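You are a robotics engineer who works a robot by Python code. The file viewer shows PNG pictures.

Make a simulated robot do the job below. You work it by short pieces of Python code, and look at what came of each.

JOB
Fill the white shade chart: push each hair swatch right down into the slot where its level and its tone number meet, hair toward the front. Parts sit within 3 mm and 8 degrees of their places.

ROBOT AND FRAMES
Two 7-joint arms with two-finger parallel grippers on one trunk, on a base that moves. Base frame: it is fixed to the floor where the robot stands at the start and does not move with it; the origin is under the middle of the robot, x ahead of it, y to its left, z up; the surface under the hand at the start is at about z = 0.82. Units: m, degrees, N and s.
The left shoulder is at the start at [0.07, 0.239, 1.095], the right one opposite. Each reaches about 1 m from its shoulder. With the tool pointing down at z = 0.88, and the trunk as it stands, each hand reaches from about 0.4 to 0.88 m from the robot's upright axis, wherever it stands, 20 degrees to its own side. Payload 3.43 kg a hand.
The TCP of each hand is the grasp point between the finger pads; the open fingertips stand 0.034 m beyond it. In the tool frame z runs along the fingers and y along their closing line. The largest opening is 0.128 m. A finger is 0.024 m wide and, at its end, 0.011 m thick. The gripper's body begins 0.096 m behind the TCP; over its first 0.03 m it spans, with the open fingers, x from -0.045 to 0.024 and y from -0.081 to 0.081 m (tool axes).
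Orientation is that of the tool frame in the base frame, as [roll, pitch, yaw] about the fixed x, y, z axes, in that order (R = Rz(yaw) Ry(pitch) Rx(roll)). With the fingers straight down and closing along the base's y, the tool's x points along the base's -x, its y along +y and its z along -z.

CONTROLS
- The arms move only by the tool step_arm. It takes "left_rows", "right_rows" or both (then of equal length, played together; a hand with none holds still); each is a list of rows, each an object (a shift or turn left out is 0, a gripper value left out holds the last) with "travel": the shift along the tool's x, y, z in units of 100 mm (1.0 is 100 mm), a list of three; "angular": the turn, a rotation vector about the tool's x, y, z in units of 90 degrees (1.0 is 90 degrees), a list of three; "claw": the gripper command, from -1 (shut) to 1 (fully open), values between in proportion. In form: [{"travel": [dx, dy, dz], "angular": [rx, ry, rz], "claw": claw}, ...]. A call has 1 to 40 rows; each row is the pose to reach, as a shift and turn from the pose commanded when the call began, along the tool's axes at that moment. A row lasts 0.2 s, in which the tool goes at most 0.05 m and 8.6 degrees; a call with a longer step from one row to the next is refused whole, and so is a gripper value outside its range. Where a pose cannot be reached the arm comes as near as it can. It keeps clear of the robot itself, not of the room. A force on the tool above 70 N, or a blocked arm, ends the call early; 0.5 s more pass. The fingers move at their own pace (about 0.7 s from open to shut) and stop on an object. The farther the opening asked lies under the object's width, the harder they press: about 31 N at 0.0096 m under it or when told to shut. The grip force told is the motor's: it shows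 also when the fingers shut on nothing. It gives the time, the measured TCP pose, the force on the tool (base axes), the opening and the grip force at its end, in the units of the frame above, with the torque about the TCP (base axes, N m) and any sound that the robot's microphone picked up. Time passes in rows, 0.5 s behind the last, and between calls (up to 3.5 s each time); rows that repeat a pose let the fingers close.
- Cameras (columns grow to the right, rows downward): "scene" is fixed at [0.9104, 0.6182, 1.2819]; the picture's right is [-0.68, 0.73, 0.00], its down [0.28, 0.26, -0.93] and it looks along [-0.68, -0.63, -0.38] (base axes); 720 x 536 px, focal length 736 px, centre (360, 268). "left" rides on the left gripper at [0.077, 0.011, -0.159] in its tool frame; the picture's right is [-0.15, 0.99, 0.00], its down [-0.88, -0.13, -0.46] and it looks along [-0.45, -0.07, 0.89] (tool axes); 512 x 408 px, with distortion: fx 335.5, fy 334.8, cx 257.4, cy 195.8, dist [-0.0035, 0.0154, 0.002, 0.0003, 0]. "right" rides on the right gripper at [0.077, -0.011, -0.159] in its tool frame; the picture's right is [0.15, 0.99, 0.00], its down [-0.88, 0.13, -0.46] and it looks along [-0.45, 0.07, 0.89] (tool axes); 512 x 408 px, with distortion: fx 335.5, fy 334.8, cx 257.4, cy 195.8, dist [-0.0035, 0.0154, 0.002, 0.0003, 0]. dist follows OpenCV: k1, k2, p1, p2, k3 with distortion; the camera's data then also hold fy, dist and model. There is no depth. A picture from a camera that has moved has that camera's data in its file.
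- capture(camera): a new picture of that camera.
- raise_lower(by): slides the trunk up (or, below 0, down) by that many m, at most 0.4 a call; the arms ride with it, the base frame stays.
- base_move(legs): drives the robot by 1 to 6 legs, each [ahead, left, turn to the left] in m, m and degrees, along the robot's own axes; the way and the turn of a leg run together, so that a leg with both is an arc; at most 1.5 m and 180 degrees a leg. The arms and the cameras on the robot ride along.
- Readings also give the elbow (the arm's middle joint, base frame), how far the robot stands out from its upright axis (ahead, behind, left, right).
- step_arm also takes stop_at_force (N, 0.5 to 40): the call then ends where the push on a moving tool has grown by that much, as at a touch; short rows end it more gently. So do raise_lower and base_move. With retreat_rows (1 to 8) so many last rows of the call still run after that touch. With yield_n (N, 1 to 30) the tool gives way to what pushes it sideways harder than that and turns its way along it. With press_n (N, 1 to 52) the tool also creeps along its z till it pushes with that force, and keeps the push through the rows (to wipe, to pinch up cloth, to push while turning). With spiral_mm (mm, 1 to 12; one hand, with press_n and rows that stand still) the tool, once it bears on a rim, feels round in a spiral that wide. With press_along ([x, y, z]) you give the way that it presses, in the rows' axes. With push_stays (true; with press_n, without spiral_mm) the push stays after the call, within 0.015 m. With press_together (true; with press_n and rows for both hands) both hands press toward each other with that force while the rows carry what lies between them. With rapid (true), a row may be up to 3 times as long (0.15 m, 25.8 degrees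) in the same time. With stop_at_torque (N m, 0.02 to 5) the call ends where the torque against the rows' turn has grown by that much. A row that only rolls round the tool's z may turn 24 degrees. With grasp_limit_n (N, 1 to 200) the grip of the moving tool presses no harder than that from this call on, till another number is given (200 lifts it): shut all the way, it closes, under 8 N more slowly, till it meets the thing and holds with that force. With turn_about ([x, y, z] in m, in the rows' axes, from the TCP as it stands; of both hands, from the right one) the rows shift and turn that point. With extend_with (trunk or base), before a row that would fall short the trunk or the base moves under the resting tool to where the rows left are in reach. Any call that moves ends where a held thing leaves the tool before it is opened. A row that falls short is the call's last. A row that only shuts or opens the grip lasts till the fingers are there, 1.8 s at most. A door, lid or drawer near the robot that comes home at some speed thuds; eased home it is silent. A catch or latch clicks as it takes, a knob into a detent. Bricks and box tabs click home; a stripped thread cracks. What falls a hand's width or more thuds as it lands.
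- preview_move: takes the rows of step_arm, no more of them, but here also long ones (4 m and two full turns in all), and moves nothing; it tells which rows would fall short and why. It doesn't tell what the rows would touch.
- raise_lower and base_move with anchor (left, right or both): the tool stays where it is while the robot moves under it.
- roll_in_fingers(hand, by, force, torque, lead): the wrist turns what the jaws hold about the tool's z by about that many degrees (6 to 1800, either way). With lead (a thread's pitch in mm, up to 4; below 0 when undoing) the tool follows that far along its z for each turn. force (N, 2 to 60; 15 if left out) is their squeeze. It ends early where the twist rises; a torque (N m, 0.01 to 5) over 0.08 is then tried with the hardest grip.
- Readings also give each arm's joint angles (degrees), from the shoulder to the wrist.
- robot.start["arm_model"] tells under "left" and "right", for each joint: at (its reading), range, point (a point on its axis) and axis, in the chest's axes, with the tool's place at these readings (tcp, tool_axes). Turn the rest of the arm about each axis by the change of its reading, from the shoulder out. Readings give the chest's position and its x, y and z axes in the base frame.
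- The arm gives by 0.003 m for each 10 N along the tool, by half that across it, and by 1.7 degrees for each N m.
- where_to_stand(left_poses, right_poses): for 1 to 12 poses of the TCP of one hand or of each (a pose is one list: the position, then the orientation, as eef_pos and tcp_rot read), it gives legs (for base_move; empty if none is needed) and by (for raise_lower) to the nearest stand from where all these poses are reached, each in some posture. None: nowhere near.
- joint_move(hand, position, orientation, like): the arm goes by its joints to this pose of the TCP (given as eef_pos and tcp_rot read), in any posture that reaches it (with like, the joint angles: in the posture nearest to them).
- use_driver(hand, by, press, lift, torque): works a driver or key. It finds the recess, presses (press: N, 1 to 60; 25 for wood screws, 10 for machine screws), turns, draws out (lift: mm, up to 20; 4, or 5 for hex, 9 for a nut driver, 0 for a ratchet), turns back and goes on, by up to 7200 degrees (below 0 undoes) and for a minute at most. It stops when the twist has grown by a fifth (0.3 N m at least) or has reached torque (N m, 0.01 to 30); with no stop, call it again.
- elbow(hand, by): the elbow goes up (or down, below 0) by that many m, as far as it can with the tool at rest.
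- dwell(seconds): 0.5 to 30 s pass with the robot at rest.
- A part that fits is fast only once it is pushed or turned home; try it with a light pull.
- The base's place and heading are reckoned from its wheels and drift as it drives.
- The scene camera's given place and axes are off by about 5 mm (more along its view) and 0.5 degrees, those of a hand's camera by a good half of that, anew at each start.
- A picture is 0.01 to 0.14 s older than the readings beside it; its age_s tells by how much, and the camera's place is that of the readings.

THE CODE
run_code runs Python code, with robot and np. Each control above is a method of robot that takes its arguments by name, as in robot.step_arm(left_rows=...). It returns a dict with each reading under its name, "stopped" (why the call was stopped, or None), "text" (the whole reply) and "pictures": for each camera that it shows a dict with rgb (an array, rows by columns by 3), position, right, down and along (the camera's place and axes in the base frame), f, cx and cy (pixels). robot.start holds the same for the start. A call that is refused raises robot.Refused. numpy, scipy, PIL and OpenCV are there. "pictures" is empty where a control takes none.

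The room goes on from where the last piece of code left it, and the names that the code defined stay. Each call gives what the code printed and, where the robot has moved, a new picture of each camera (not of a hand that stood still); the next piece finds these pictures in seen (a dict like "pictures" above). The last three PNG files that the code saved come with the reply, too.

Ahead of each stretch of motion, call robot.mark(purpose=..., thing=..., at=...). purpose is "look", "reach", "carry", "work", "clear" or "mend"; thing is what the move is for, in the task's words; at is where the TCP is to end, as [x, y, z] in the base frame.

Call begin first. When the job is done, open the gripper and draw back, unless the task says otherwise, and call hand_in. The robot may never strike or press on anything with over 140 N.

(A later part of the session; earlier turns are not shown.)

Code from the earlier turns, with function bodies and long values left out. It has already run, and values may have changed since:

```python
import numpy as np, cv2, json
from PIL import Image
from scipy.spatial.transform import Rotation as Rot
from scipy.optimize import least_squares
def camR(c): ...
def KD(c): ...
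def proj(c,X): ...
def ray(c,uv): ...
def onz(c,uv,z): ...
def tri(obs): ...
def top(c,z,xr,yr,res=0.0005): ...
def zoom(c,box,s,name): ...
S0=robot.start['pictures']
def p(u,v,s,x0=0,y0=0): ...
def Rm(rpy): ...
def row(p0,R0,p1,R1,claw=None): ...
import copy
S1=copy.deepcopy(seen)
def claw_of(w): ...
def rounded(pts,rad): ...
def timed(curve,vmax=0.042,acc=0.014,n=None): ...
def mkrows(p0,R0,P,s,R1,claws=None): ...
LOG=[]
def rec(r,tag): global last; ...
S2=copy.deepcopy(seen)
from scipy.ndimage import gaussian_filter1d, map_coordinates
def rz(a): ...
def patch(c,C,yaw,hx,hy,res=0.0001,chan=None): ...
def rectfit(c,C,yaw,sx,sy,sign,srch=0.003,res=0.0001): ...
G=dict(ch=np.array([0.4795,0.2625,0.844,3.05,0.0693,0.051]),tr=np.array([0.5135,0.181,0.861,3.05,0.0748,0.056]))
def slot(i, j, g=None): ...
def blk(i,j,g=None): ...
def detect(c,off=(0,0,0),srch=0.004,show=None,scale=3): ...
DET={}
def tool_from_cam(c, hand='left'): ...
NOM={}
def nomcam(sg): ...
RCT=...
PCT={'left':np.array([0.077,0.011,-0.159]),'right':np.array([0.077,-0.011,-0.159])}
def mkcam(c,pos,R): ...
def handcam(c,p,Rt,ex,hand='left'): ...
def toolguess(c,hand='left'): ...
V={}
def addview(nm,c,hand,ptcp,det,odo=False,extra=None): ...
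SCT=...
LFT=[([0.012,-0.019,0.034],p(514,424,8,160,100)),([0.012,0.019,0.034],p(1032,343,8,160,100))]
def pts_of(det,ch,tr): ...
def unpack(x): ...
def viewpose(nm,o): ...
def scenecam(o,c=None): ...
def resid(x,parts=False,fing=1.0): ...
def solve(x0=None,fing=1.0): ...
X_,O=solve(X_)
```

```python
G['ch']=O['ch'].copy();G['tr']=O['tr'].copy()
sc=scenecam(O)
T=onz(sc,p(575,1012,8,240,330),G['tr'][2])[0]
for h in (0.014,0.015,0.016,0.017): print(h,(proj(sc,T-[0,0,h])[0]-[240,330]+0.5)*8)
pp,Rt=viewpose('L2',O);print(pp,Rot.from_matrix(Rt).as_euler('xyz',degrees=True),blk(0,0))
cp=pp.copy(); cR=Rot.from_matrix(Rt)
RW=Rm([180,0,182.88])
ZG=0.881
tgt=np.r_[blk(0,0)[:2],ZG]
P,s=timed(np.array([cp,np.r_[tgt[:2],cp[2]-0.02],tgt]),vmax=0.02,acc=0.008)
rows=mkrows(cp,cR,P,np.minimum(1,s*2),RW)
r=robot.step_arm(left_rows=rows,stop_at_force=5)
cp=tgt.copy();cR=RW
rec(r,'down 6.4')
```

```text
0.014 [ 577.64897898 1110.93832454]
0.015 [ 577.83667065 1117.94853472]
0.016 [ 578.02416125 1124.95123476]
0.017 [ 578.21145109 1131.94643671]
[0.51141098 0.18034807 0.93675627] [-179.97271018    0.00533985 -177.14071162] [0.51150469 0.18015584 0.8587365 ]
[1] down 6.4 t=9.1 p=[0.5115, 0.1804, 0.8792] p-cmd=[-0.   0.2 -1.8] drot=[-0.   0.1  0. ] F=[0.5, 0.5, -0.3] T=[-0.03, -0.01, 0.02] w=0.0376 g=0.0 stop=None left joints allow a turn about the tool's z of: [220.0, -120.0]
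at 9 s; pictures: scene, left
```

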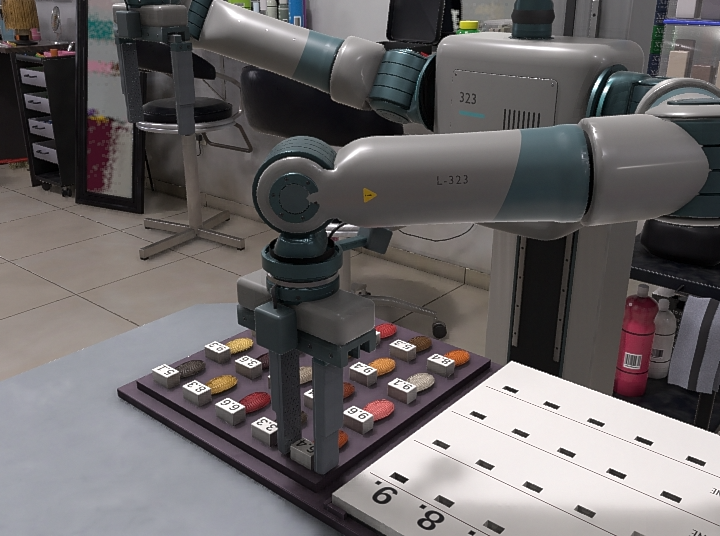

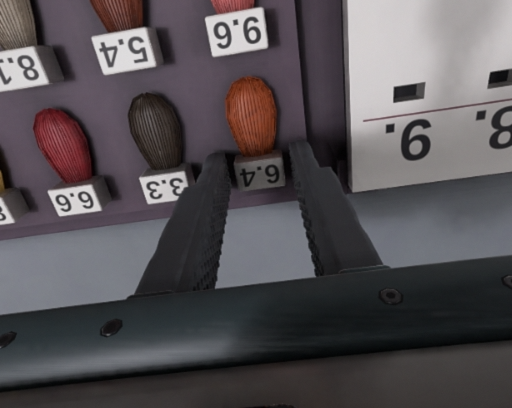

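```python
S3=copy.deepcopy(seen)
def detect2(c,skip=(),srch=0.003,kinds='sb',qmin=2.0):
    out=[]
    for kind,f,sx,sy,sg in (('s',slot,0.009,0.017,-1),('b',blk,0.018,0.028,1)):
        if kind not in kinds: continue
        for i in range(4):
            for j in range(5):
                if (kind,i,j) in skip: continue
                uv=proj(c,f(i,j))[0]
                if not(5<uv[0]<c['rgb'].shape[1]-5 and 5<uv[1]<c['rgb'].shape[0]-5): continue
                d=rectfit(c,f(i,j),2.88,sx,sy,sg,srch)
                if d and d['q']>qmin and abs(d['sx']-sx)<0.001 and abs(d['sy']-sy)<0.001:
                    d.update(kind=kind,i=i,j=j,d=d['C']-f(i,j));out.append(d)
    return out
def calcam(c):
    pg,Rg=toolguess(c);return handcam(c,pg,Rg,O['left'])
def pdet(D):
    for d in D: print('  ',d['kind'],d['i'],d['j'],np.round(d['d'][:2]*1e3,1),round(d['sx']*1e3,1),round(d['sy']*1e3,1),round(d['yaw'],1),d['Q'])
D=detect2(calcam(S3['left']));pdet(D)
addview('L3',S3['left'],'left',LOG[-1]['p'],D)
X_,O=solve(X_)
pp,Rt=viewpose('L3',O);print(pp,blk(0,0,O['tr']))
zoom(S3['left'],(180,110,340,230),8,'a.png')
zoom(S3['scene'],(250,400,370,500),10,'b.png')
```

```text
s 0 0 [ 0.9 -0.5] 8.6 16.6 2.4 [13.6 11.7 15.   9.8]
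   b 0 0 [ 0.4 -0.1] 17.9 27.7 2.8 [3.8 2.9 2.6 3.9]
   b 0 2 [0.1 0.3] 17.7 27.3 2.8 [10.  10.5 11.5  8.5]
   b 1 1 [0.7 0.3] 17.7 27.3 2.8 [13.7 12.3 13.   9.6]
ch [0.4759 0.2655 0.8475 2.8978 0.068  0.05  ] +- [0.0006 0.0005 0.0007 0.1152 0.0001 0.0001]
tr [0.5119 0.1802 0.8582 2.8801 0.0749 0.056 ] +- [0.0006 0.0005 0.0007 0.1188 0.0001 0.0001]
left [-1.6 -1.   2.9] [-0.14  0.09  0.19] +- [0.6 0.4 0.7]
right [-0.2 -2.8  2.7] [-0.    0.07 -0.23] +- [1.2 1.4 1.1]
sc [-3.1  2.4 -3.1] [-0.09  0.3   0.44] +- [1.3 1.3 0.9]
L0 [-0.   0.3 -0.2] [ 0.01 -0.    0.01] +- [0.5 0.6 0.4]
R0 [ 0.  -0.3 -0.2] [-0.01 -0.   -0.  ] +- [0.5 0.6 0.5]
L1 [ 0.   0.4 -0.4] [ 0.02  0.01 -0.01] +- [0.5 0.5 0.4]
R1 [-0.   0.1 -0. ] [0.01 0.   0.01] +- [0.5 0.5 0.5]
L2 [ 0.4 -0.4  0.2] [-0.03 -0.01 -0.09] +- [0.4 0.4 0.4]
L3 [-0.4 -0.2  0.7] [0.   0.01 0.08] +- [0.4 0.4 0.4]
odo [ 0.00172815 -0.0018129   0.1574684 ]
{'L0': 0.21, 'L0p': 0.29, 'R0': 0.29, 'R0p': 0.29, 'L1': 0.39, 'L1p': 0.45, 'R1': 0.23, 'R1p': 0.17, 'L2': 0.39, 'L2p': 0.89, 'L3': 0.47, 'L3p': 0.88, 'SC': 0.68, 'SCT': 0.82, 'LFT': 0.75, 'pri': 0.69}
SCT [-0.1  0.7  0.5  0.1 -1.8 -0.1] LFT [ 0.8 -0.7 -1.  -0. ]
[0.51112847 0.17987247 0.88025344] [0.51188622 0.1801931  0.85823649]
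at 9 s; pictures: a.png, b.png
```

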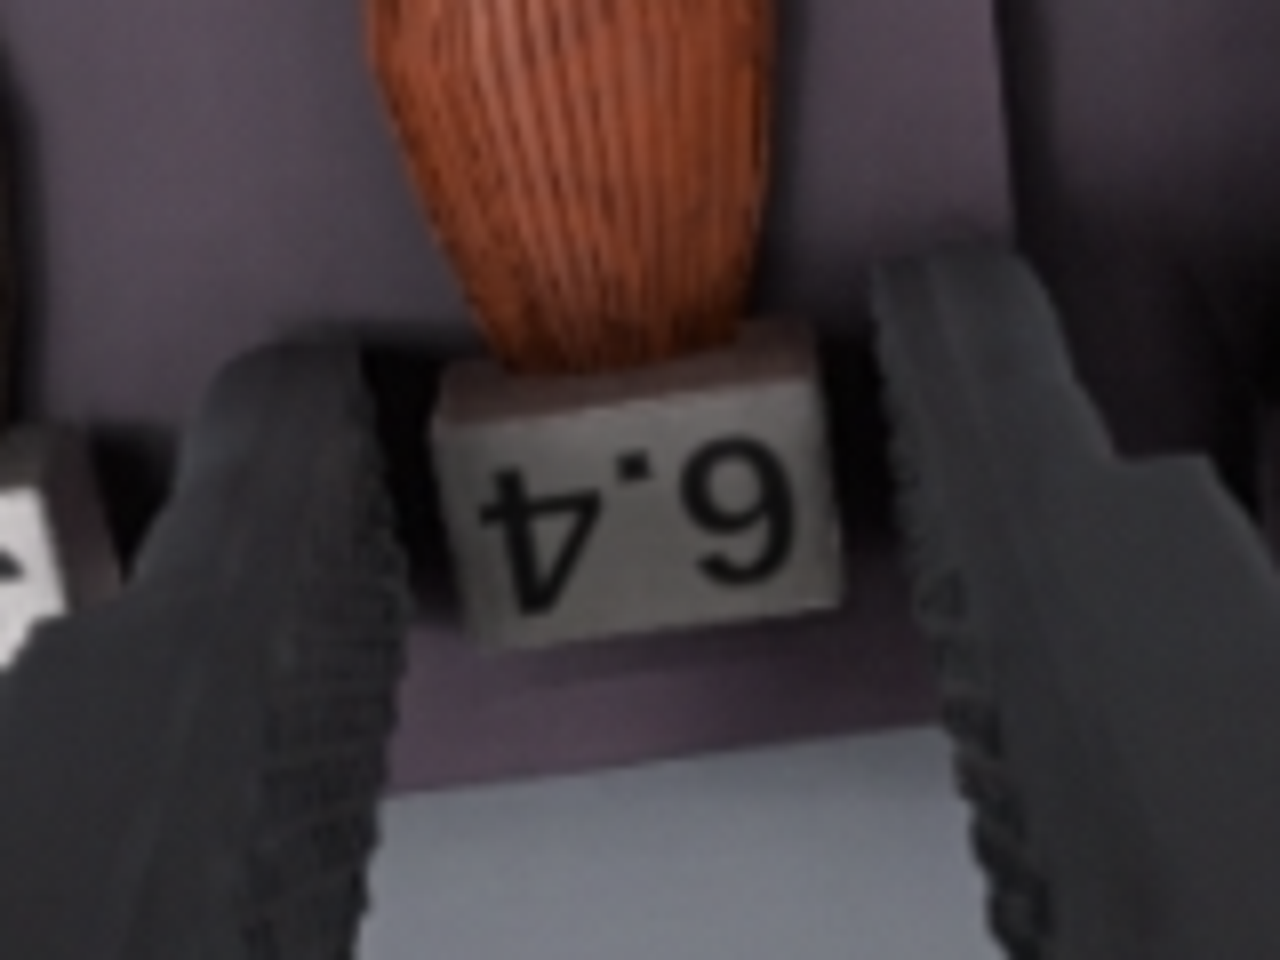

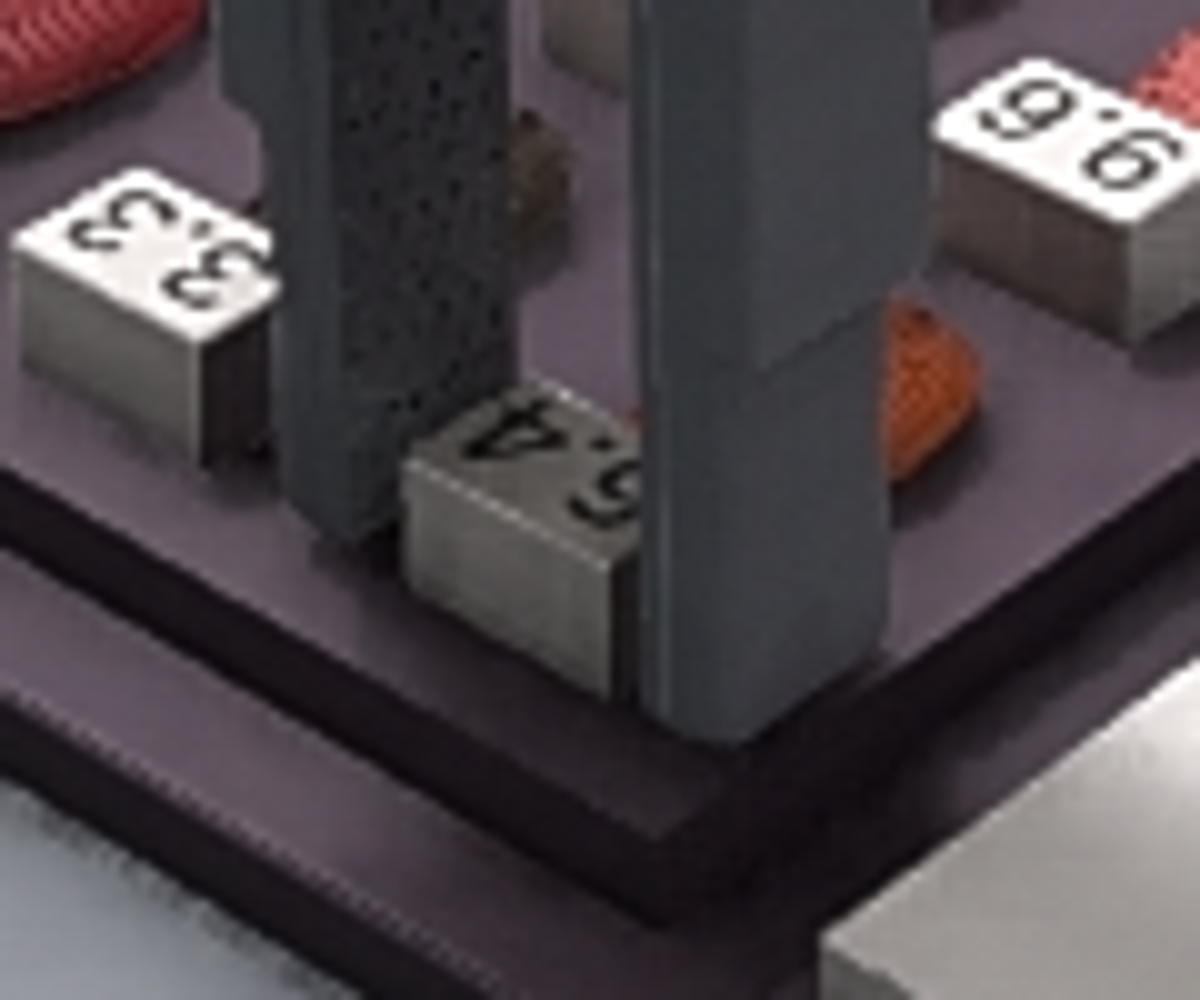

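```python
G['ch']=O['ch'].copy();G['tr']=O['tr'].copy()
cp=pp.copy()
r=robot.step_arm(left_rows=[{'claw':-1}])
rec(r,'close 6.4')
Cg=robot.capture(camera='left')['pictures']['left']
robot.mark(purpose="carry",thing="hair swatch 6.4",at=list(np.r_[slot(2,2)[:2],0.885]))
tgt=cp+[0,0,0.04]
P,s=timed(np.array([cp,tgt]),vmax=0.012,acc=0.004)
r=robot.step_arm(left_rows=mkrows(cp,cR,P,s,cR),stop_at_force=20)
cp=tgt.copy()
rec(r,'lift 6.4')
zoom(Cg,(180,110,340,230),8,'a.png')
```

```text
[2] close 6.4 t=9.7 p=[0.512, 0.1804, 0.879] p-cmd=[ 0.9  0.5 -1.3] drot=[-0.   0.1  0. ] F=[0.4, 0.5, -0.8] T=[-0.01, 0.02, -0.01] w=0.027 g=31.3 stop=None left joints allow a turn about the tool's z of: [220.0, -120.0]
[3] lift 6.4 t=12.0 p=[0.5128, 0.1794, 0.9193] p-cmd=[ 1.7 -0.5 -1. ] drot=[-0.   0.1  0. ] F=[-0.6, -0.1, -0.1] T=[-0.02, 0.0, -0.01] w=0.027 g=30.6 stop=None left joints allow a turn about the tool's z of: [220.0, -120.0]
at 12 s; pictures: scene, left, a.png
```

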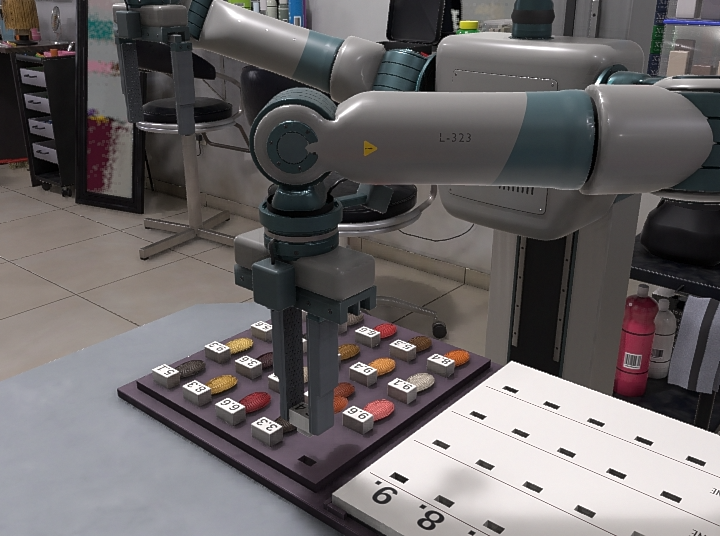

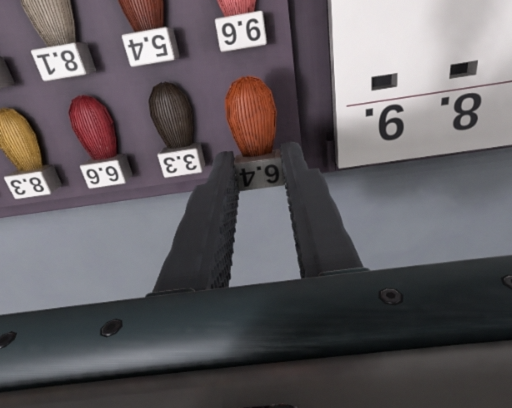

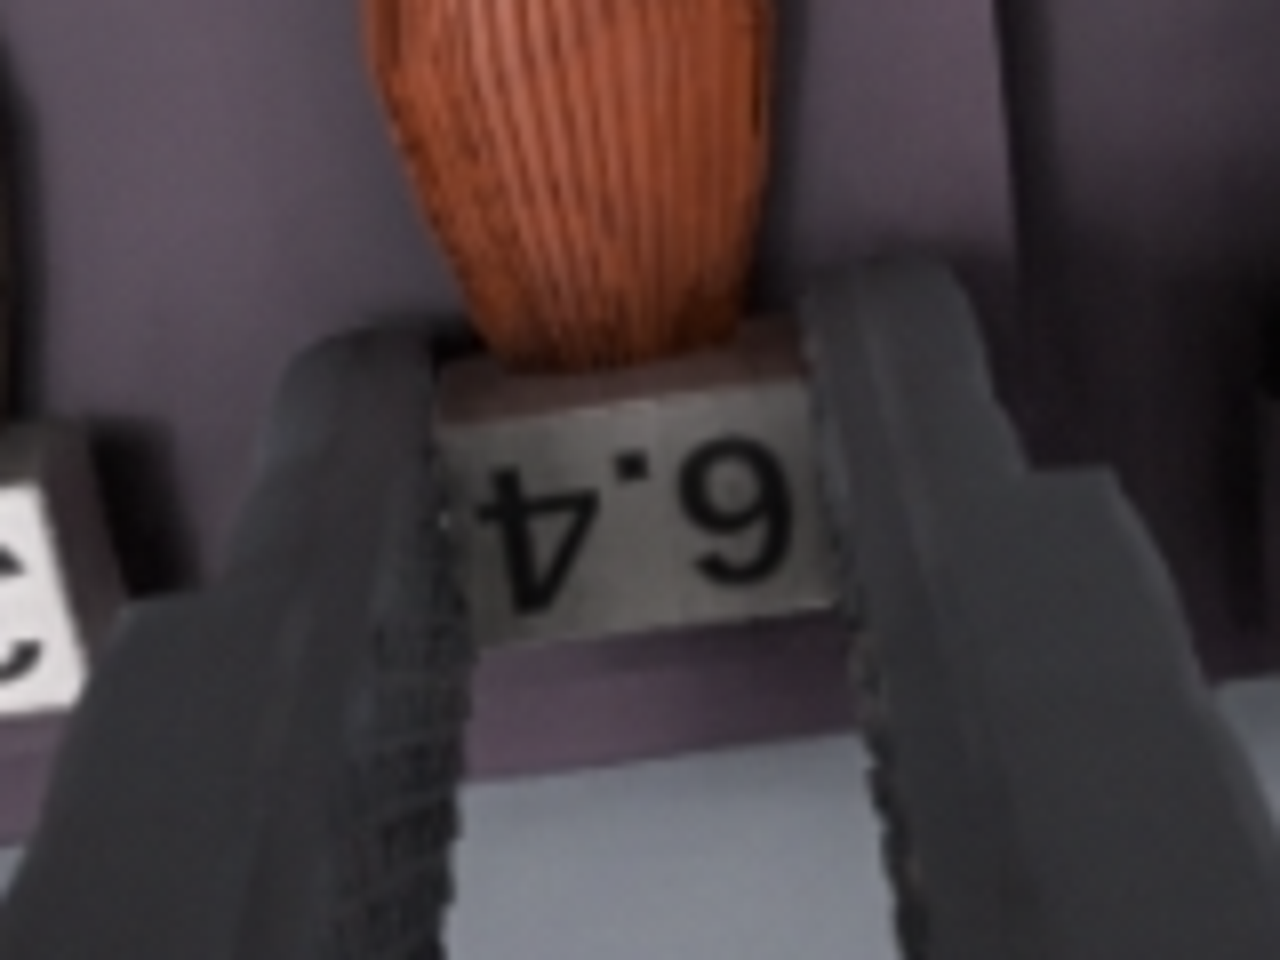

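```python
S4=copy.deepcopy(seen)
zoom(S4['scene'],(260,385,360,480),12,'b.png')
zoom(S4['left'],(180,110,340,230),8,'a.png')
sc=scenecam(O,S4['scene'])
for h in (0.014,0.015,0.016):
    d=rectfit(sc,blk(0,0)-[0,0,h],2.88,0.009,0.017,-1,0.004);print(h,np.round((d['C']-blk(0,0))*1e3,2),d['sx'],d['sy'],d['Q'])
D=detect2(calcam(S4['left']),skip=[('b',0,0)]);pdet(D)
addview('L4',S4['left'],'left',LOG[-1]['p'],D)
X_,O=solve(X_)
print(viewpose('L4',O)[0],cp)
```

```text
0.014 [  1.75   1.83 -14.  ] 0.00919475688934326 0.01711853905618191 [3.1 2.6 4.9 2.4]
0.015 [  0.85   0.82 -15.  ] 0.00921476571878884 0.01715688495822251 [3.1 2.6 4.9 2.4]
0.016 [ -0.06  -0.19 -16.  ] 0.009239255249127748 0.017193828864768147 [3.1 2.6 4.9 2.4]
   s 0 0 [ 0.9 -1.2] 8.6 16.5 2.8 [14.  12.5 13.9 10.6]
   s 0 1 [ 0.8 -1.2] 8.7 16.7 3.4 [11.7  9.4 11.3  9.3]
   b 0 1 [ 1.  -1.6] 17.8 27.5 3.5 [11.  10.  11.4  9.4]
   b 0 2 [ 1.1 -1.6] 17.9 27.6 3.5 [10.1 10.7 11.6  9. ]
   b 1 0 [ 0.9 -1.3] 17.8 28.0 3.1 [12.6 12.4 13.2 14.8]
   b 1 1 [ 0.9 -1.5] 17.9 27.5 3.2 [13.9 12.6 12.6 10.4]
   b 1 2 [ 1.  -1.6] 17.8 27.7 3.0 [12.5 11.9 12.3  9.5]
ch [0.4761 0.2654 0.8473 2.9269 0.068  0.05  ] +- [0.0006 0.0005 0.0007 0.1123 0.0001 0.0001]
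tr [0.5123 0.1799 0.858  2.9071 0.075  0.0561] +- [0.0006 0.0005 0.0007 0.1148 0.0001 0.0001]
left [-1.5 -1.   2.6] [-0.13  0.1   0.17] +- [0.6 0.4 0.7]
right [-0.3 -3.5  2.4] [-0.01  0.07 -0.25] +- [1.2 1.4 1.1]
sc [-2.6  3.  -2.8] [-0.09  0.29  0.48] +- [1.3 1.3 0.9]
L0 [ 0.   0.3 -0.2] [ 0.01 -0.    0.01] +- [0.5 0.5 0.4]
R0 [ 0.  -0.3 -0.2] [-0.01  0.   -0.  ] +- [0.5 0.6 0.5]
L1 [ 0.1  0.4 -0.4] [0.02 0.   0.  ] +- [0.5 0.5 0.4]
R1 [0.  0.1 0. ] [0.01 0.   0.01] +- [0.5 0.5 0.5]
L2 [ 0.7 -0.6  0.1] [-0.04 -0.02 -0.08] +- [0.4 0.4 0.3]
L3 [-0.  -0.4  0.5] [-0.    0.01  0.09] +- [0.4 0.4 0.4]
L4 [-1.   0.6  0.2] [ 0.01  0.01 -0.02] +- [0.4 0.4 0.3]
odo [ 0.00205906 -0.0018459   0.16570794]
{'L0': 0.2, 'L0p': 0.28, 'R0': 0.29, 'R0p': 0.28, 'L1': 0.4, 'L1p': 0.4, 'R1': 0.24, 'R1p': 0.16, 'L2': 0.36, 'L2p': 1.0, 'L3': 0.44, 'L3p': 0.9, 'L4': 0.41, 'L4p': 0.8, 'SC': 0.68, 'SCT': 0.83, 'LFT': 0.78, 'pri': 0.72}
SCT [-0.1  0.6  0.5  0.1 -1.9 -0.1] LFT [ 0.9 -0.7 -1.1  0. ]
[0.51138015 0.17955078 0.92023542] [0.51112847 0.17987247 0.92025344]
at 12 s; pictures: b.png, a.png
```

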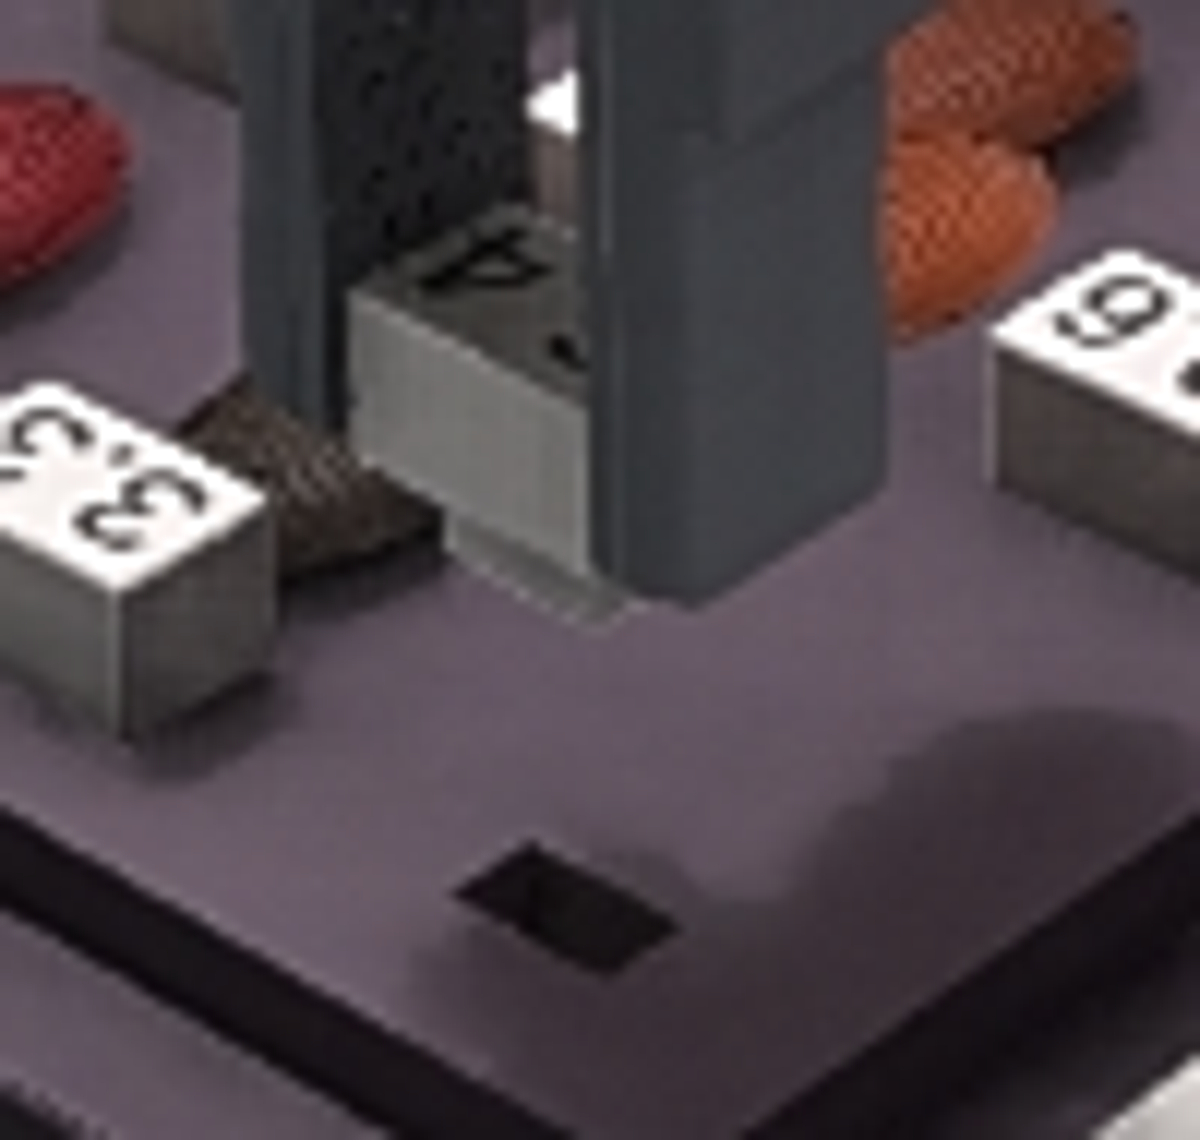

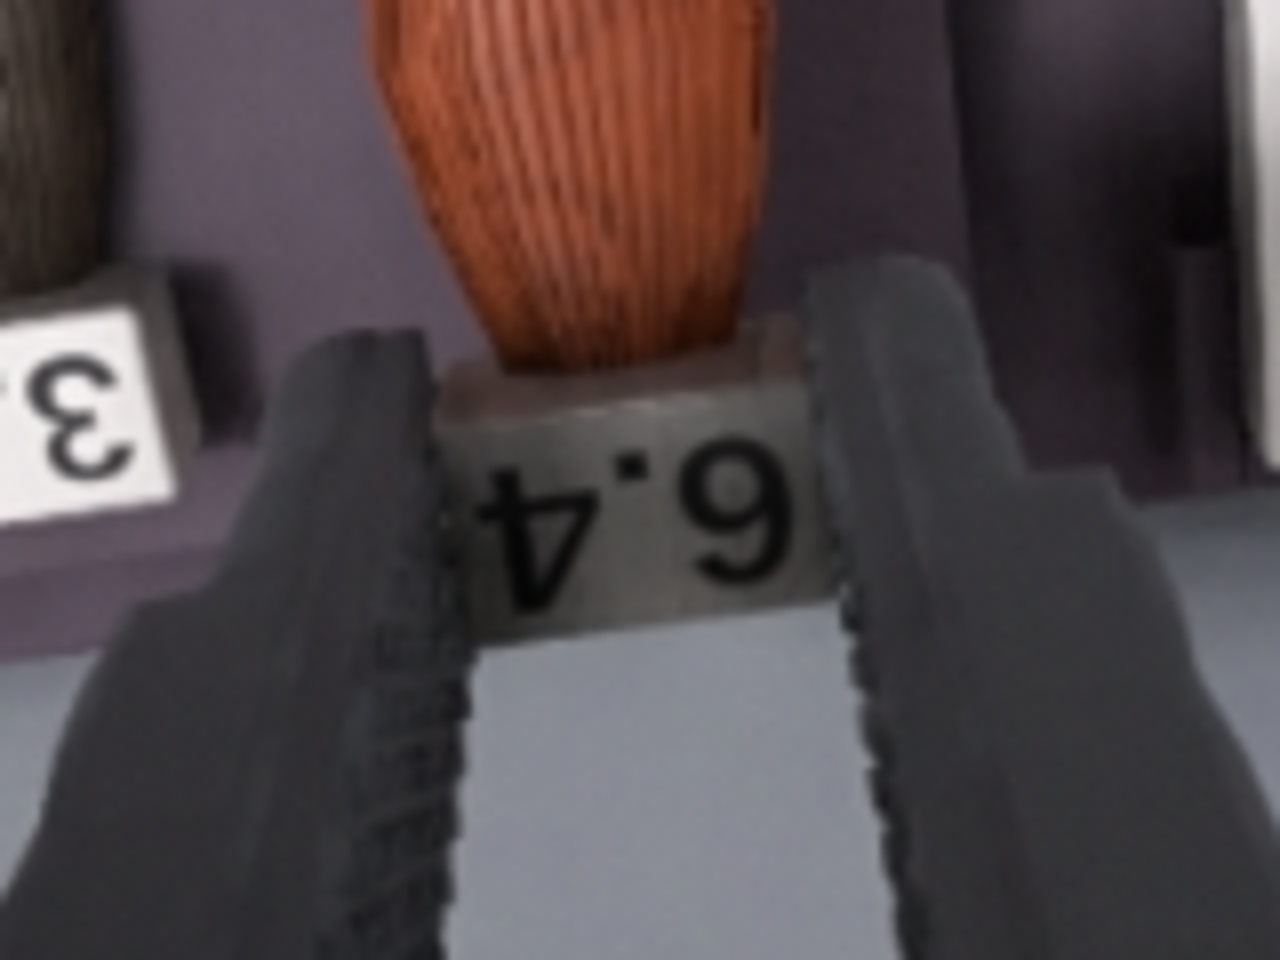

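```python
G['ch']=O['ch'].copy();G['tr']=O['tr'].copy()
hold=blk(0,0)-viewpose('L3',O)[0]; print('block top from TCP',hold)
cp=viewpose('L4',O)[0].copy()
BH=0.016
def seat(i,j,hold): return slot(i,j)+[0,0,BH]-hold
tgt=seat(2,2,hold)+[0,0,0.016]
P,s=timed(rounded([cp,np.r_[tgt[:2],0.93],tgt],[(0.05,0.025)]))
r=robot.step_arm(left_rows=mkrows(cp,cR,P,s,cR))
cp=tgt.copy();rec(r,'above slot 6.4')
def locate(c,skip=(),kinds='sb',p_exp=None,extra=None,verbose=True):
    """tool pose from one left picture"""
    pg,Rg=toolguess(c)
    p0_=pg if p_exp is None else p_exp
    D=detect2(handcam(c,p0_,Rg,O['left']),skip=skip,kinds=kinds)
    if extra: D+=extra
    Xw=np.array([d['X'] if 'X' in d else (slot if d['kind']=='s' else blk)(d['i'],d['j']) for d in D]);UV=np.array([d['uv'] for d in D])
    def f(x):
        Rt=Rot.from_rotvec(x[3:]).as_matrix()@Rg
        return np.r_[((proj(handcam(c,p0_+x[:3],Rt,O['left']),Xw)-UV)/0.12).ravel(),x[:3]/0.002,x[3:]/np.radians(0.06)]
    s=least_squares(f,np.zeros(6),x_scale='jac',loss='soft_l1',f_scale=1.5)
    e=s.fun[:-6].reshape(-1,2)*0.12
    pe=p0_+s.x[:3];Re=Rot.from_rotvec(s.x[3:]).as_matrix()@Rg
    if verbose: print('   seen n=%d rms=%.2f max=%.2f'%(len(D),np.sqrt((e**2).mean()),np.abs(e).max()),'p-cmd',np.round((pe-cp)*1e3,2),'drot',np.round(np.degrees((Rot.from_matrix(Re)*cR.inv()).as_rotvec()),2))
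    return pe,Re,D
c5=robot.capture(camera='left')['pictures']['left']
pe,Re,D=locate(c5,skip=[('b',0,0),('s',2,2)],p_exp=cp);pdet(D)
```

```text
block top from TCP [ 0.00076651  0.00033088 -0.02203799]
[4] above slot 6.4 t=15.1 p=[0.3356, 0.3563, 0.901] p-cmd=[ 1.3 -1.7 -0.3] drot=[-0.   0.1  0. ] F=[0.1, -0.3, -0.3] T=[-0.02, 0.02, -0.01] w=0.027 g=31.4 stop=None left joints allow a turn about the tool's z of: [220.0, -120.0]
   seen n=11 rms=0.07 max=0.14 p-cmd [ 0.54 -0.49 -0.22] drot [-0.06  0.02 -0.06]
   s 1 0 [-0.7  0.4] 8.4 16.6 3.3 [ 9.5  9.6  9.9 10.2]
   s 1 2 [-0.6  0.4] 8.5 16.4 3.4 [10.6  8.6  9.4 11.6]
   s 1 4 [-0.4  0.6] 8.6 16.6 2.2 [9.  7.9 9.9 9.4]
   s 2 0 [-0.7  0.5] 8.6 16.7 3.1 [12.  12.3 11.9 12.4]
   s 2 1 [-0.6  0.4] 8.7 16.6 3.4 [10.9 11.4 11.7 11.4]
   s 2 3 [-0.4  0.6] 8.5 16.6 2.8 [7.9 7.1 7.9 6.8]
   s 2 4 [-0.4  0.8] 8.6 16.6 2.7 [8.2 6.9 7.  6.8]
   s 3 0 [-0.6  0.5] 8.7 16.7 3.0 [15.7 13.6 13.  13.8]
   s 3 1 [-0.6  0.5] 8.6 16.7 2.7 [15.3 12.9 12.7 13.4]
   s 3 2 [-0.6  0.5] 8.6 16.7 2.7 [15.  12.8 10.6 12.9]
   s 3 3 [-0.5  0.7] 8.6 16.6 3.0 [14.5 12.2 15.2  9.7]
at 15 s; pictures: scene, left
```

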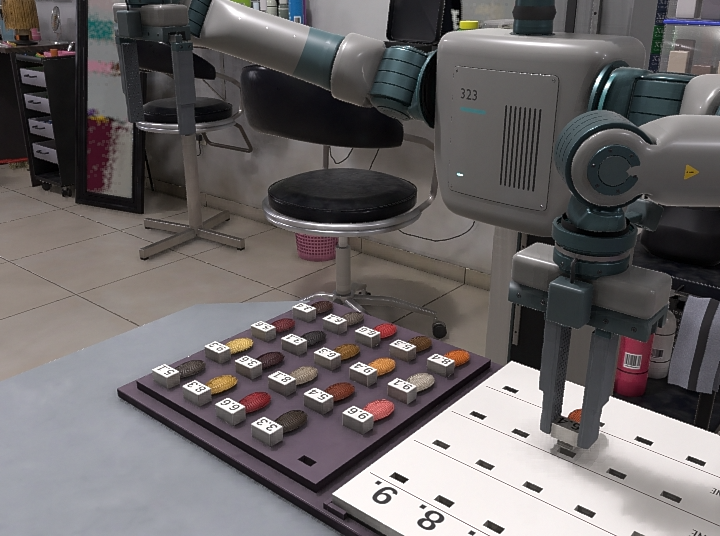

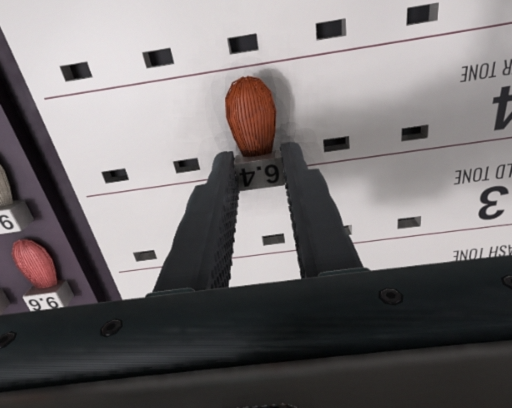

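```python
S5=copy.deepcopy(seen)
addview('L5',c5,'left',LOG[-1]['p'],D)
X_,O=solve(X_)
G['ch']=O['ch'].copy();G['tr']=O['tr'].copy()
hold=blk(0,0)-viewpose('L3',O)[0]
pe,Re=viewpose('L5',O);print(hold,np.round((pe-seat(2,2,hold))*1e3,2),Rot.from_matrix(Re).as_euler('xyz',degrees=True))
sc=scenecam(O,S5['scene'])
def drawbox(im,c,C,yaw,sx,sy,box,s,col):
    q=np.array([[-1,-1,0],[1,-1,0],[1,1,0],[-1,1,0]])*[sx/2,sy/2,0]@rz(yaw).T+C
    uv=(proj(c,q)-box[:2]+0.5)*s
    cv2.polylines(im,[np.round(uv*16).astype(np.int32)],True,col,1,cv2.LINE_AA,4)
box=np.array([530,405,610,475]);zoom(S5['scene'],box,16,'a.png')
im=np.array(Image.open('a.png'))
drawbox(im,sc,slot(2,2),2.9,0.0088,0.0168,box,16,(0,255,0))
drawbox(im,sc,pe+hold,2.9,0.018,0.028,box,16,(255,0,0))
drawbox(im,sc,pe+hold-[0,0,0.025],2.9,0.008,0.016,box,16,(0,0,255))
Image.fromarray(im).save('a.png')
```

```text
ch [0.4762 0.2652 0.8476 2.9154 0.068  0.05  ] +- [0.0006 0.0004 0.0007 0.1022 0.0001 0.0001]
tr [0.5123 0.1799 0.8583 2.9055 0.0749 0.056 ] +- [0.0006 0.0005 0.0007 0.1039 0.0001 0.0001]
left [-1.5 -0.9  2.9] [-0.1   0.08  0.16] +- [0.5 0.4 0.7]
right [-0.6 -3.3  2.5] [-0.01  0.07 -0.25] +- [1.2 1.3 1.1]
sc [-3.   2.5 -2.9] [-0.1   0.28  0.47] +- [1.2 1.2 0.9]
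L0 [ 0.   0.3 -0.2] [ 0.01 -0.    0.01] +- [0.5 0.5 0.4]
R0 [-0.  -0.3 -0.2] [-0.01  0.   -0.  ] +- [0.5 0.5 0.5]
L1 [ 0.4  0.2 -0.4] [ 0.02  0.01 -0.02] +- [0.4 0.4 0.4]
R1 [ 0.1  0.1 -0. ] [0.01 0.   0.01] +- [0.5 0.5 0.5]
L2 [ 0.8 -0.7  0.4] [-0.03 -0.01 -0.09] +- [0.4 0.4 0.3]
L3 [ 0.  -0.5  0.8] [0.   0.01 0.09] +- [0.4 0.4 0.3]
L4 [-0.9  0.6  0.4] [ 0.02  0.01 -0.03] +- [0.4 0.4 0.3]
L5 [-0.4  0.2 -0.8] [-0.02 -0.01  0.03] +- [0.4 0.4 0.3]
odo [ 0.00192193 -0.00184996  0.15438868]
{'L0': 0.2, 'L0p': 0.25, 'R0': 0.29, 'R0p': 0.24, 'L1': 0.44, 'L1p': 0.47, 'R1': 0.24, 'R1p': 0.14, 'L2': 0.36, 'L2p': 1.05, 'L3': 0.47, 'L3p': 0.97, 'L4': 0.43, 'L4p': 0.85, 'L5': 0.4, 'L5p': 0.69, 'SC': 0.66, 'SCT': 0.83, 'LFT': 0.75, 'pri': 0.71}
SCT [-0.1  0.7  0.5  0.1 -1.8 -0.1] LFT [ 0.8 -0.7 -1.1  0. ]
[ 0.00074951  0.00034908 -0.02201837] [ 0.57 -0.49 15.81] [-179.97859114   -0.05085107 -177.19773253]
at 15 s; pictures: a.png
```

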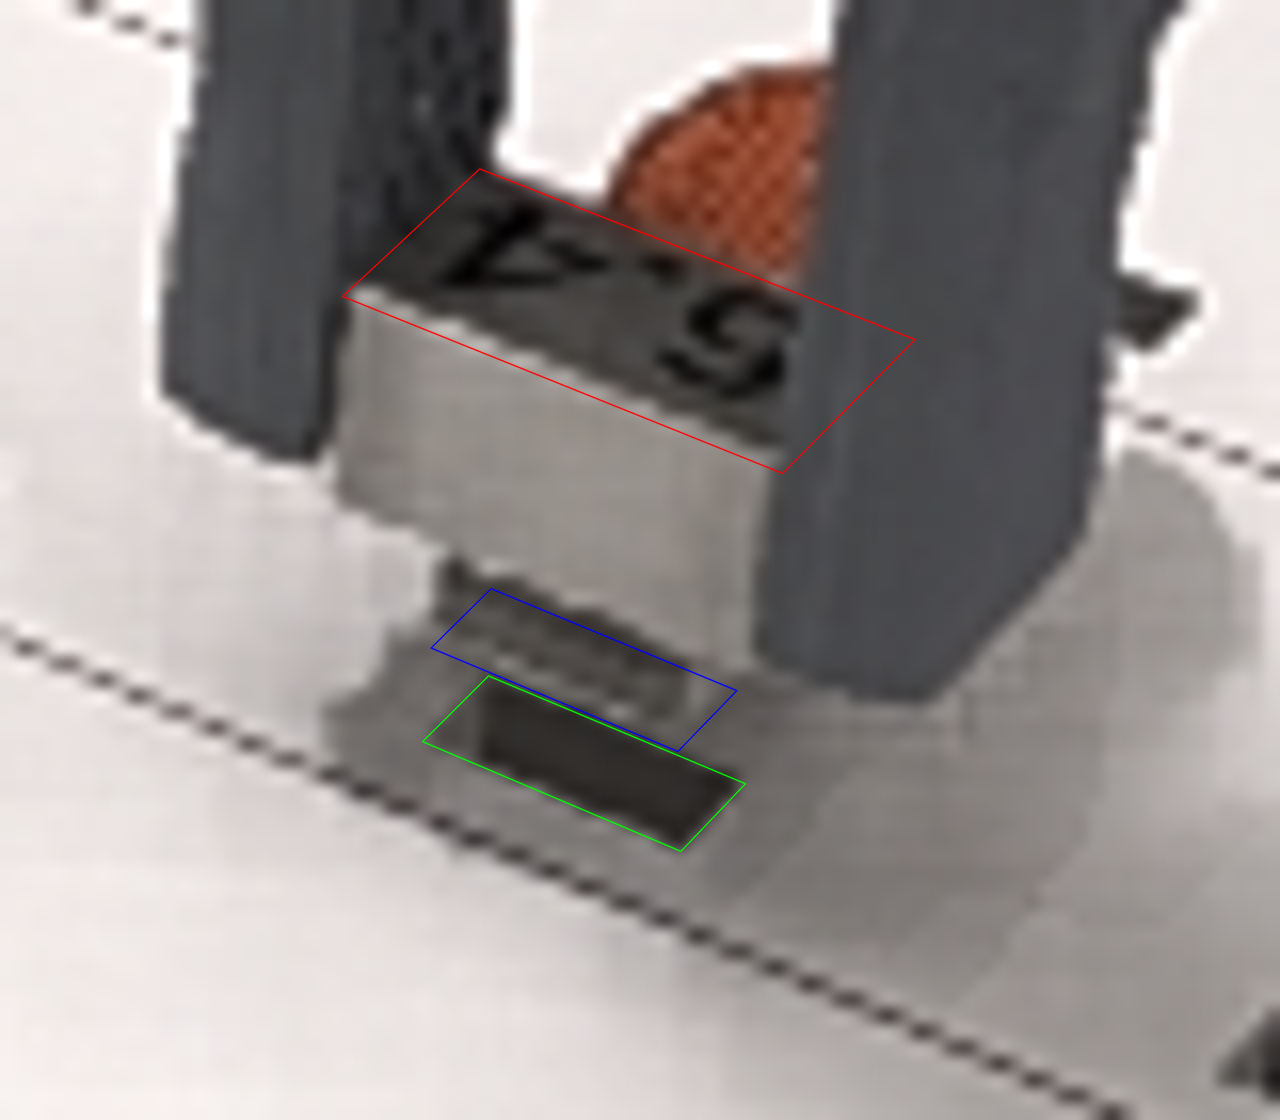

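```python
cp=pe.copy();cR=Rot.from_matrix(Re);RW=Rm([180,0,182.91])
S_=seat(2,2,hold)
zs=[13,11,9,7,5,3,1.5,0]
P=np.array([S_+[0,0,z*1e-3] for z in zs])
r=robot.step_arm(left_rows=mkrows(cp,cR,P,np.ones(len(P)),RW),stop_at_force=12)
cp=P[-1].copy();cR=RW
rec(r,'insert 6.4')
c6=robot.capture(camera='left')['pictures']['left']
pe,Re,D=locate(c6,skip=[('b',0,0),('s',2,2)])
zoom(c6,(180,110,340,230),8,'a.png')
zoom(robot.capture(camera='scene')['pictures']['scene'],(530,405,610,475),16,'b.png')
```

```text
[5] insert 6.4 t=17.1 p=[0.3343, 0.3581, 0.8856] p-cmd=[-0.3  0.3  0. ] drot=[ 0.  0. -0.] F=[0.9, -0.1, 0.0] T=[-0.05, -0.05, 0.0] w=0.027 g=31.0 stop=None left joints allow a turn about the tool's z of: [220.0, -110.0]
   seen n=11 rms=0.07 max=0.15 p-cmd [-0.44  0.52  0.6 ] drot [-0.05 -0.14 -0.1 ]
at 17 s; pictures: scene, left, a.png, b.png
```

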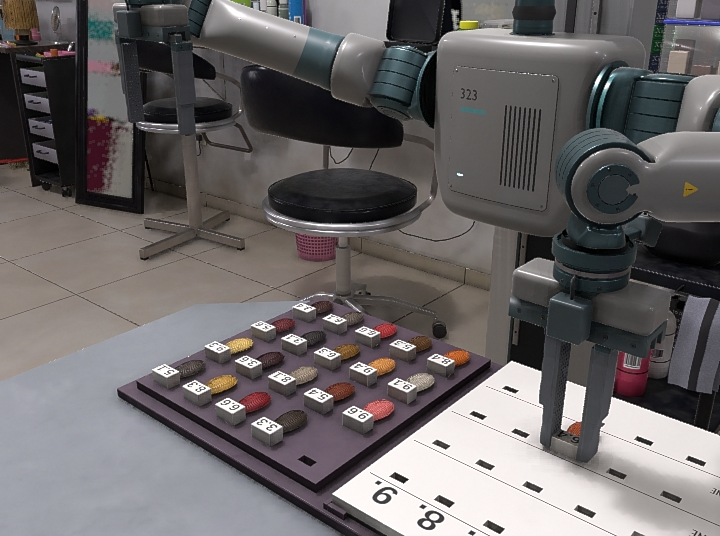

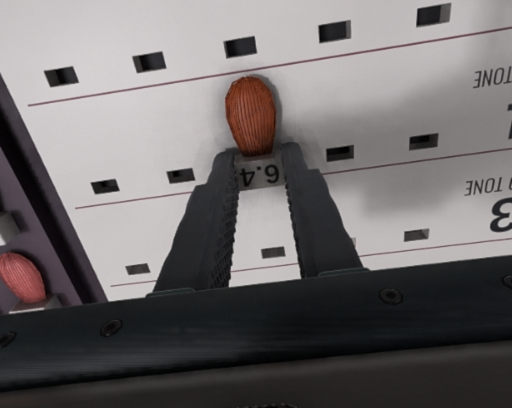

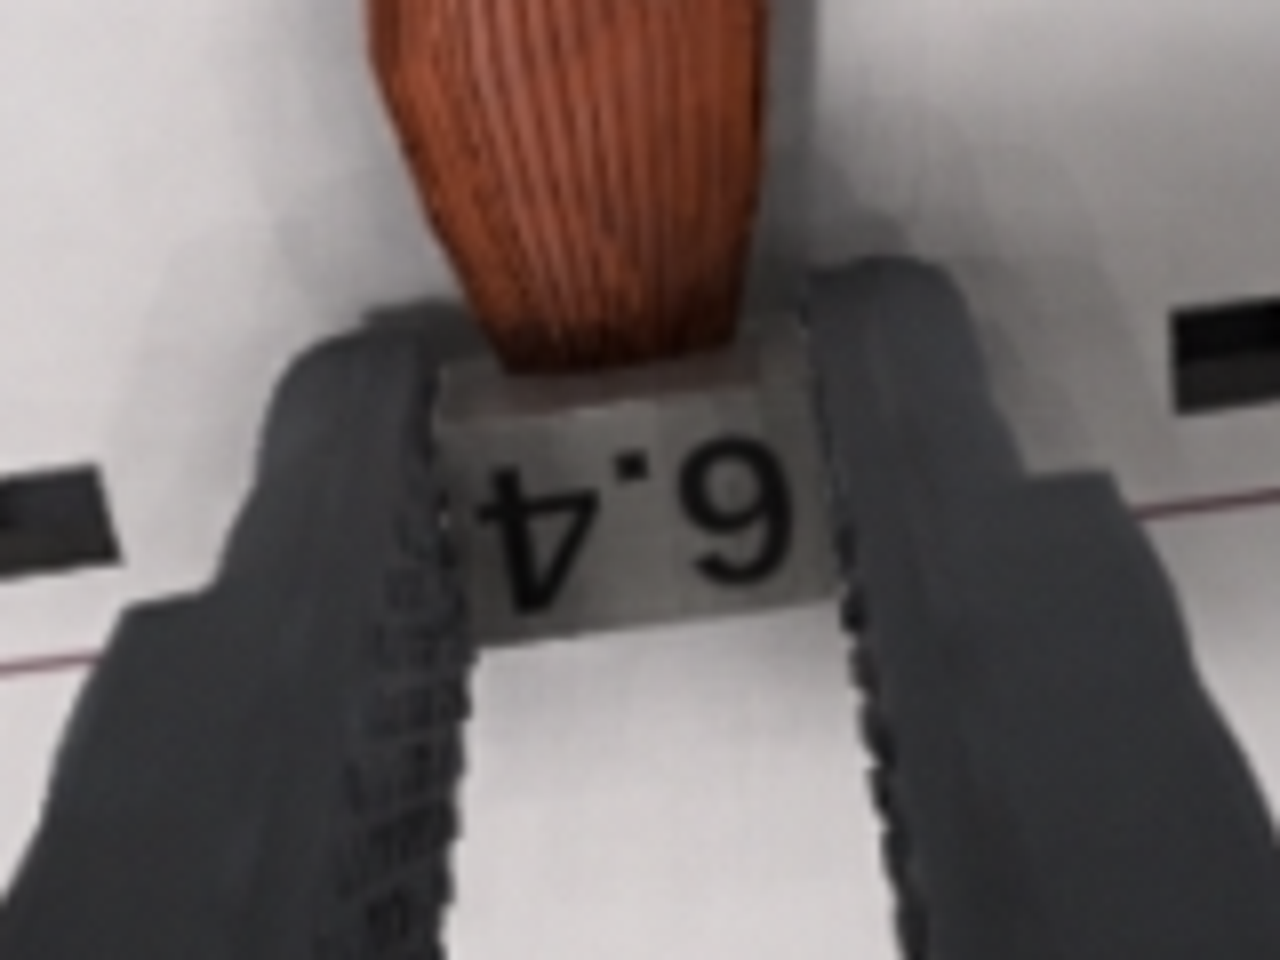

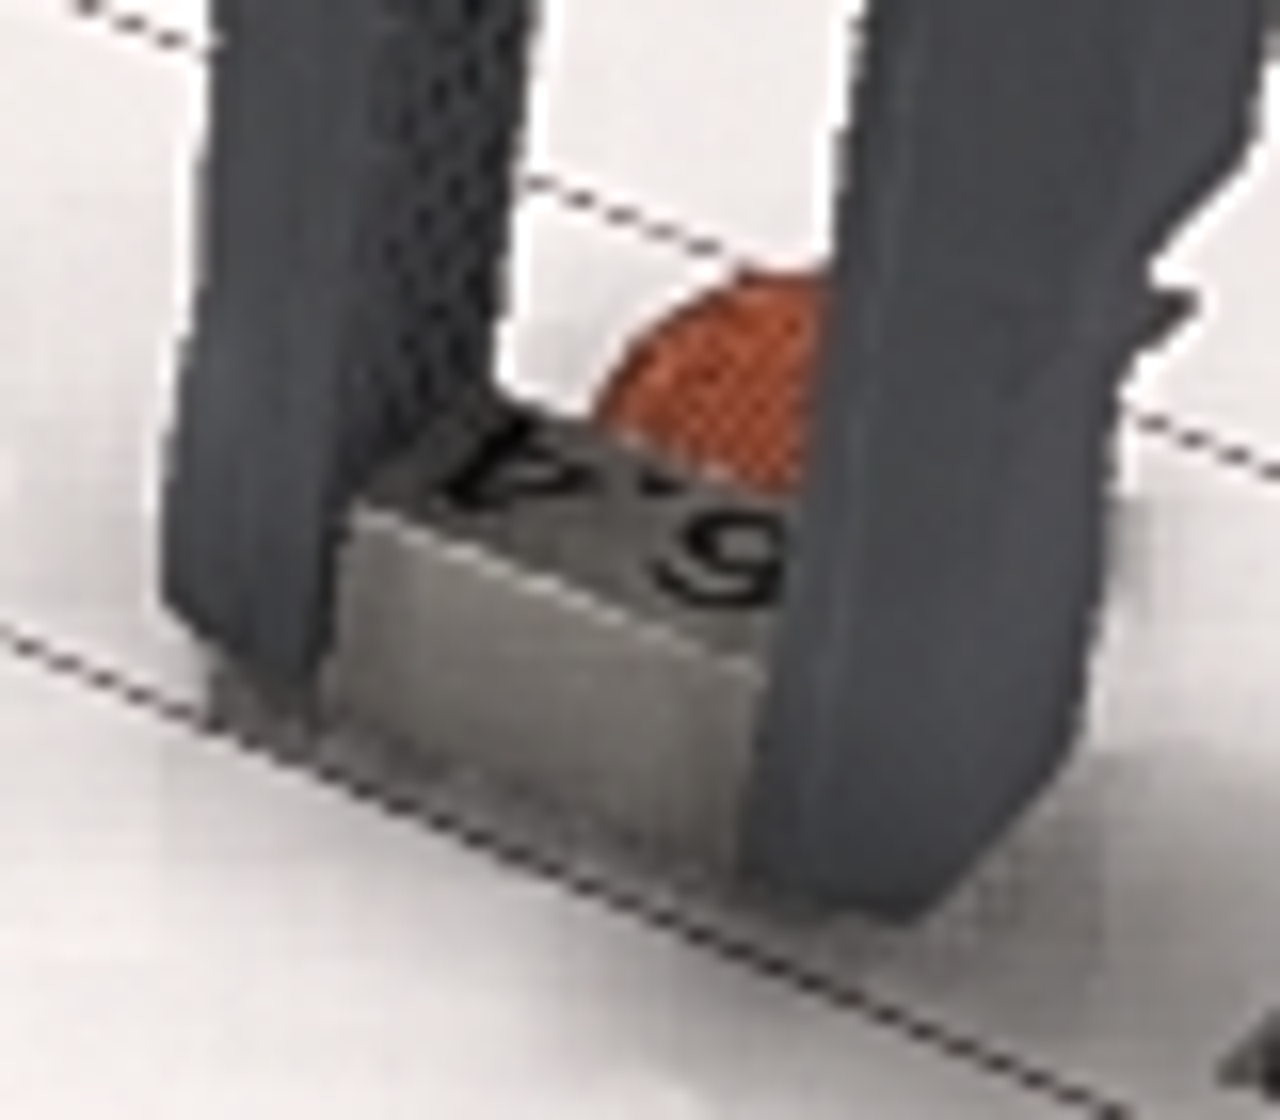

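```python
robot.mark(purpose="work",thing="hair swatch 6.4 (push it right down)",at=list(S_))
P=np.array([S_+[0,0,z*1e-3] for z in (-1.5,-3,-4.5,-4.5,-4.5)])
r=robot.step_arm(left_rows=mkrows(cp,cR,P,np.ones(len(P)),RW))
cp=P[-1].copy()
rec(r,'press 6.4')
c7=robot.capture(camera='left')['pictures']['left']
pe,Re,D=locate(c7,skip=[('b',0,0),('s',2,2)]);print((pe-S_)*1e3)
zoom(c7,(180,110,340,230),8,'a.png')
zoom(robot.capture(camera='scene')['pictures']['scene'],(530,405,610,475),16,'b.png')
```

```text
[6] press 6.4 t=18.2 p=[0.3343, 0.3574, 0.8852] p-cmd=[-0.3 -0.4  4.1] drot=[ 0.1 -0.1 -0. ] F=[2.9, 2.1, 8.7] T=[0.04, -0.03, 0.0] w=0.027 g=31.3 stop=None left joints allow a turn about the tool's z of: [220.0, -110.0]
   seen n=11 rms=0.06 max=0.13 p-cmd [-0.57  0.38  3.83] drot [ 0.06 -0.3  -0.08]
[-0.56726775  0.38322797 -0.66882463]
at 18 s; pictures: scene, a.png, b.png
```

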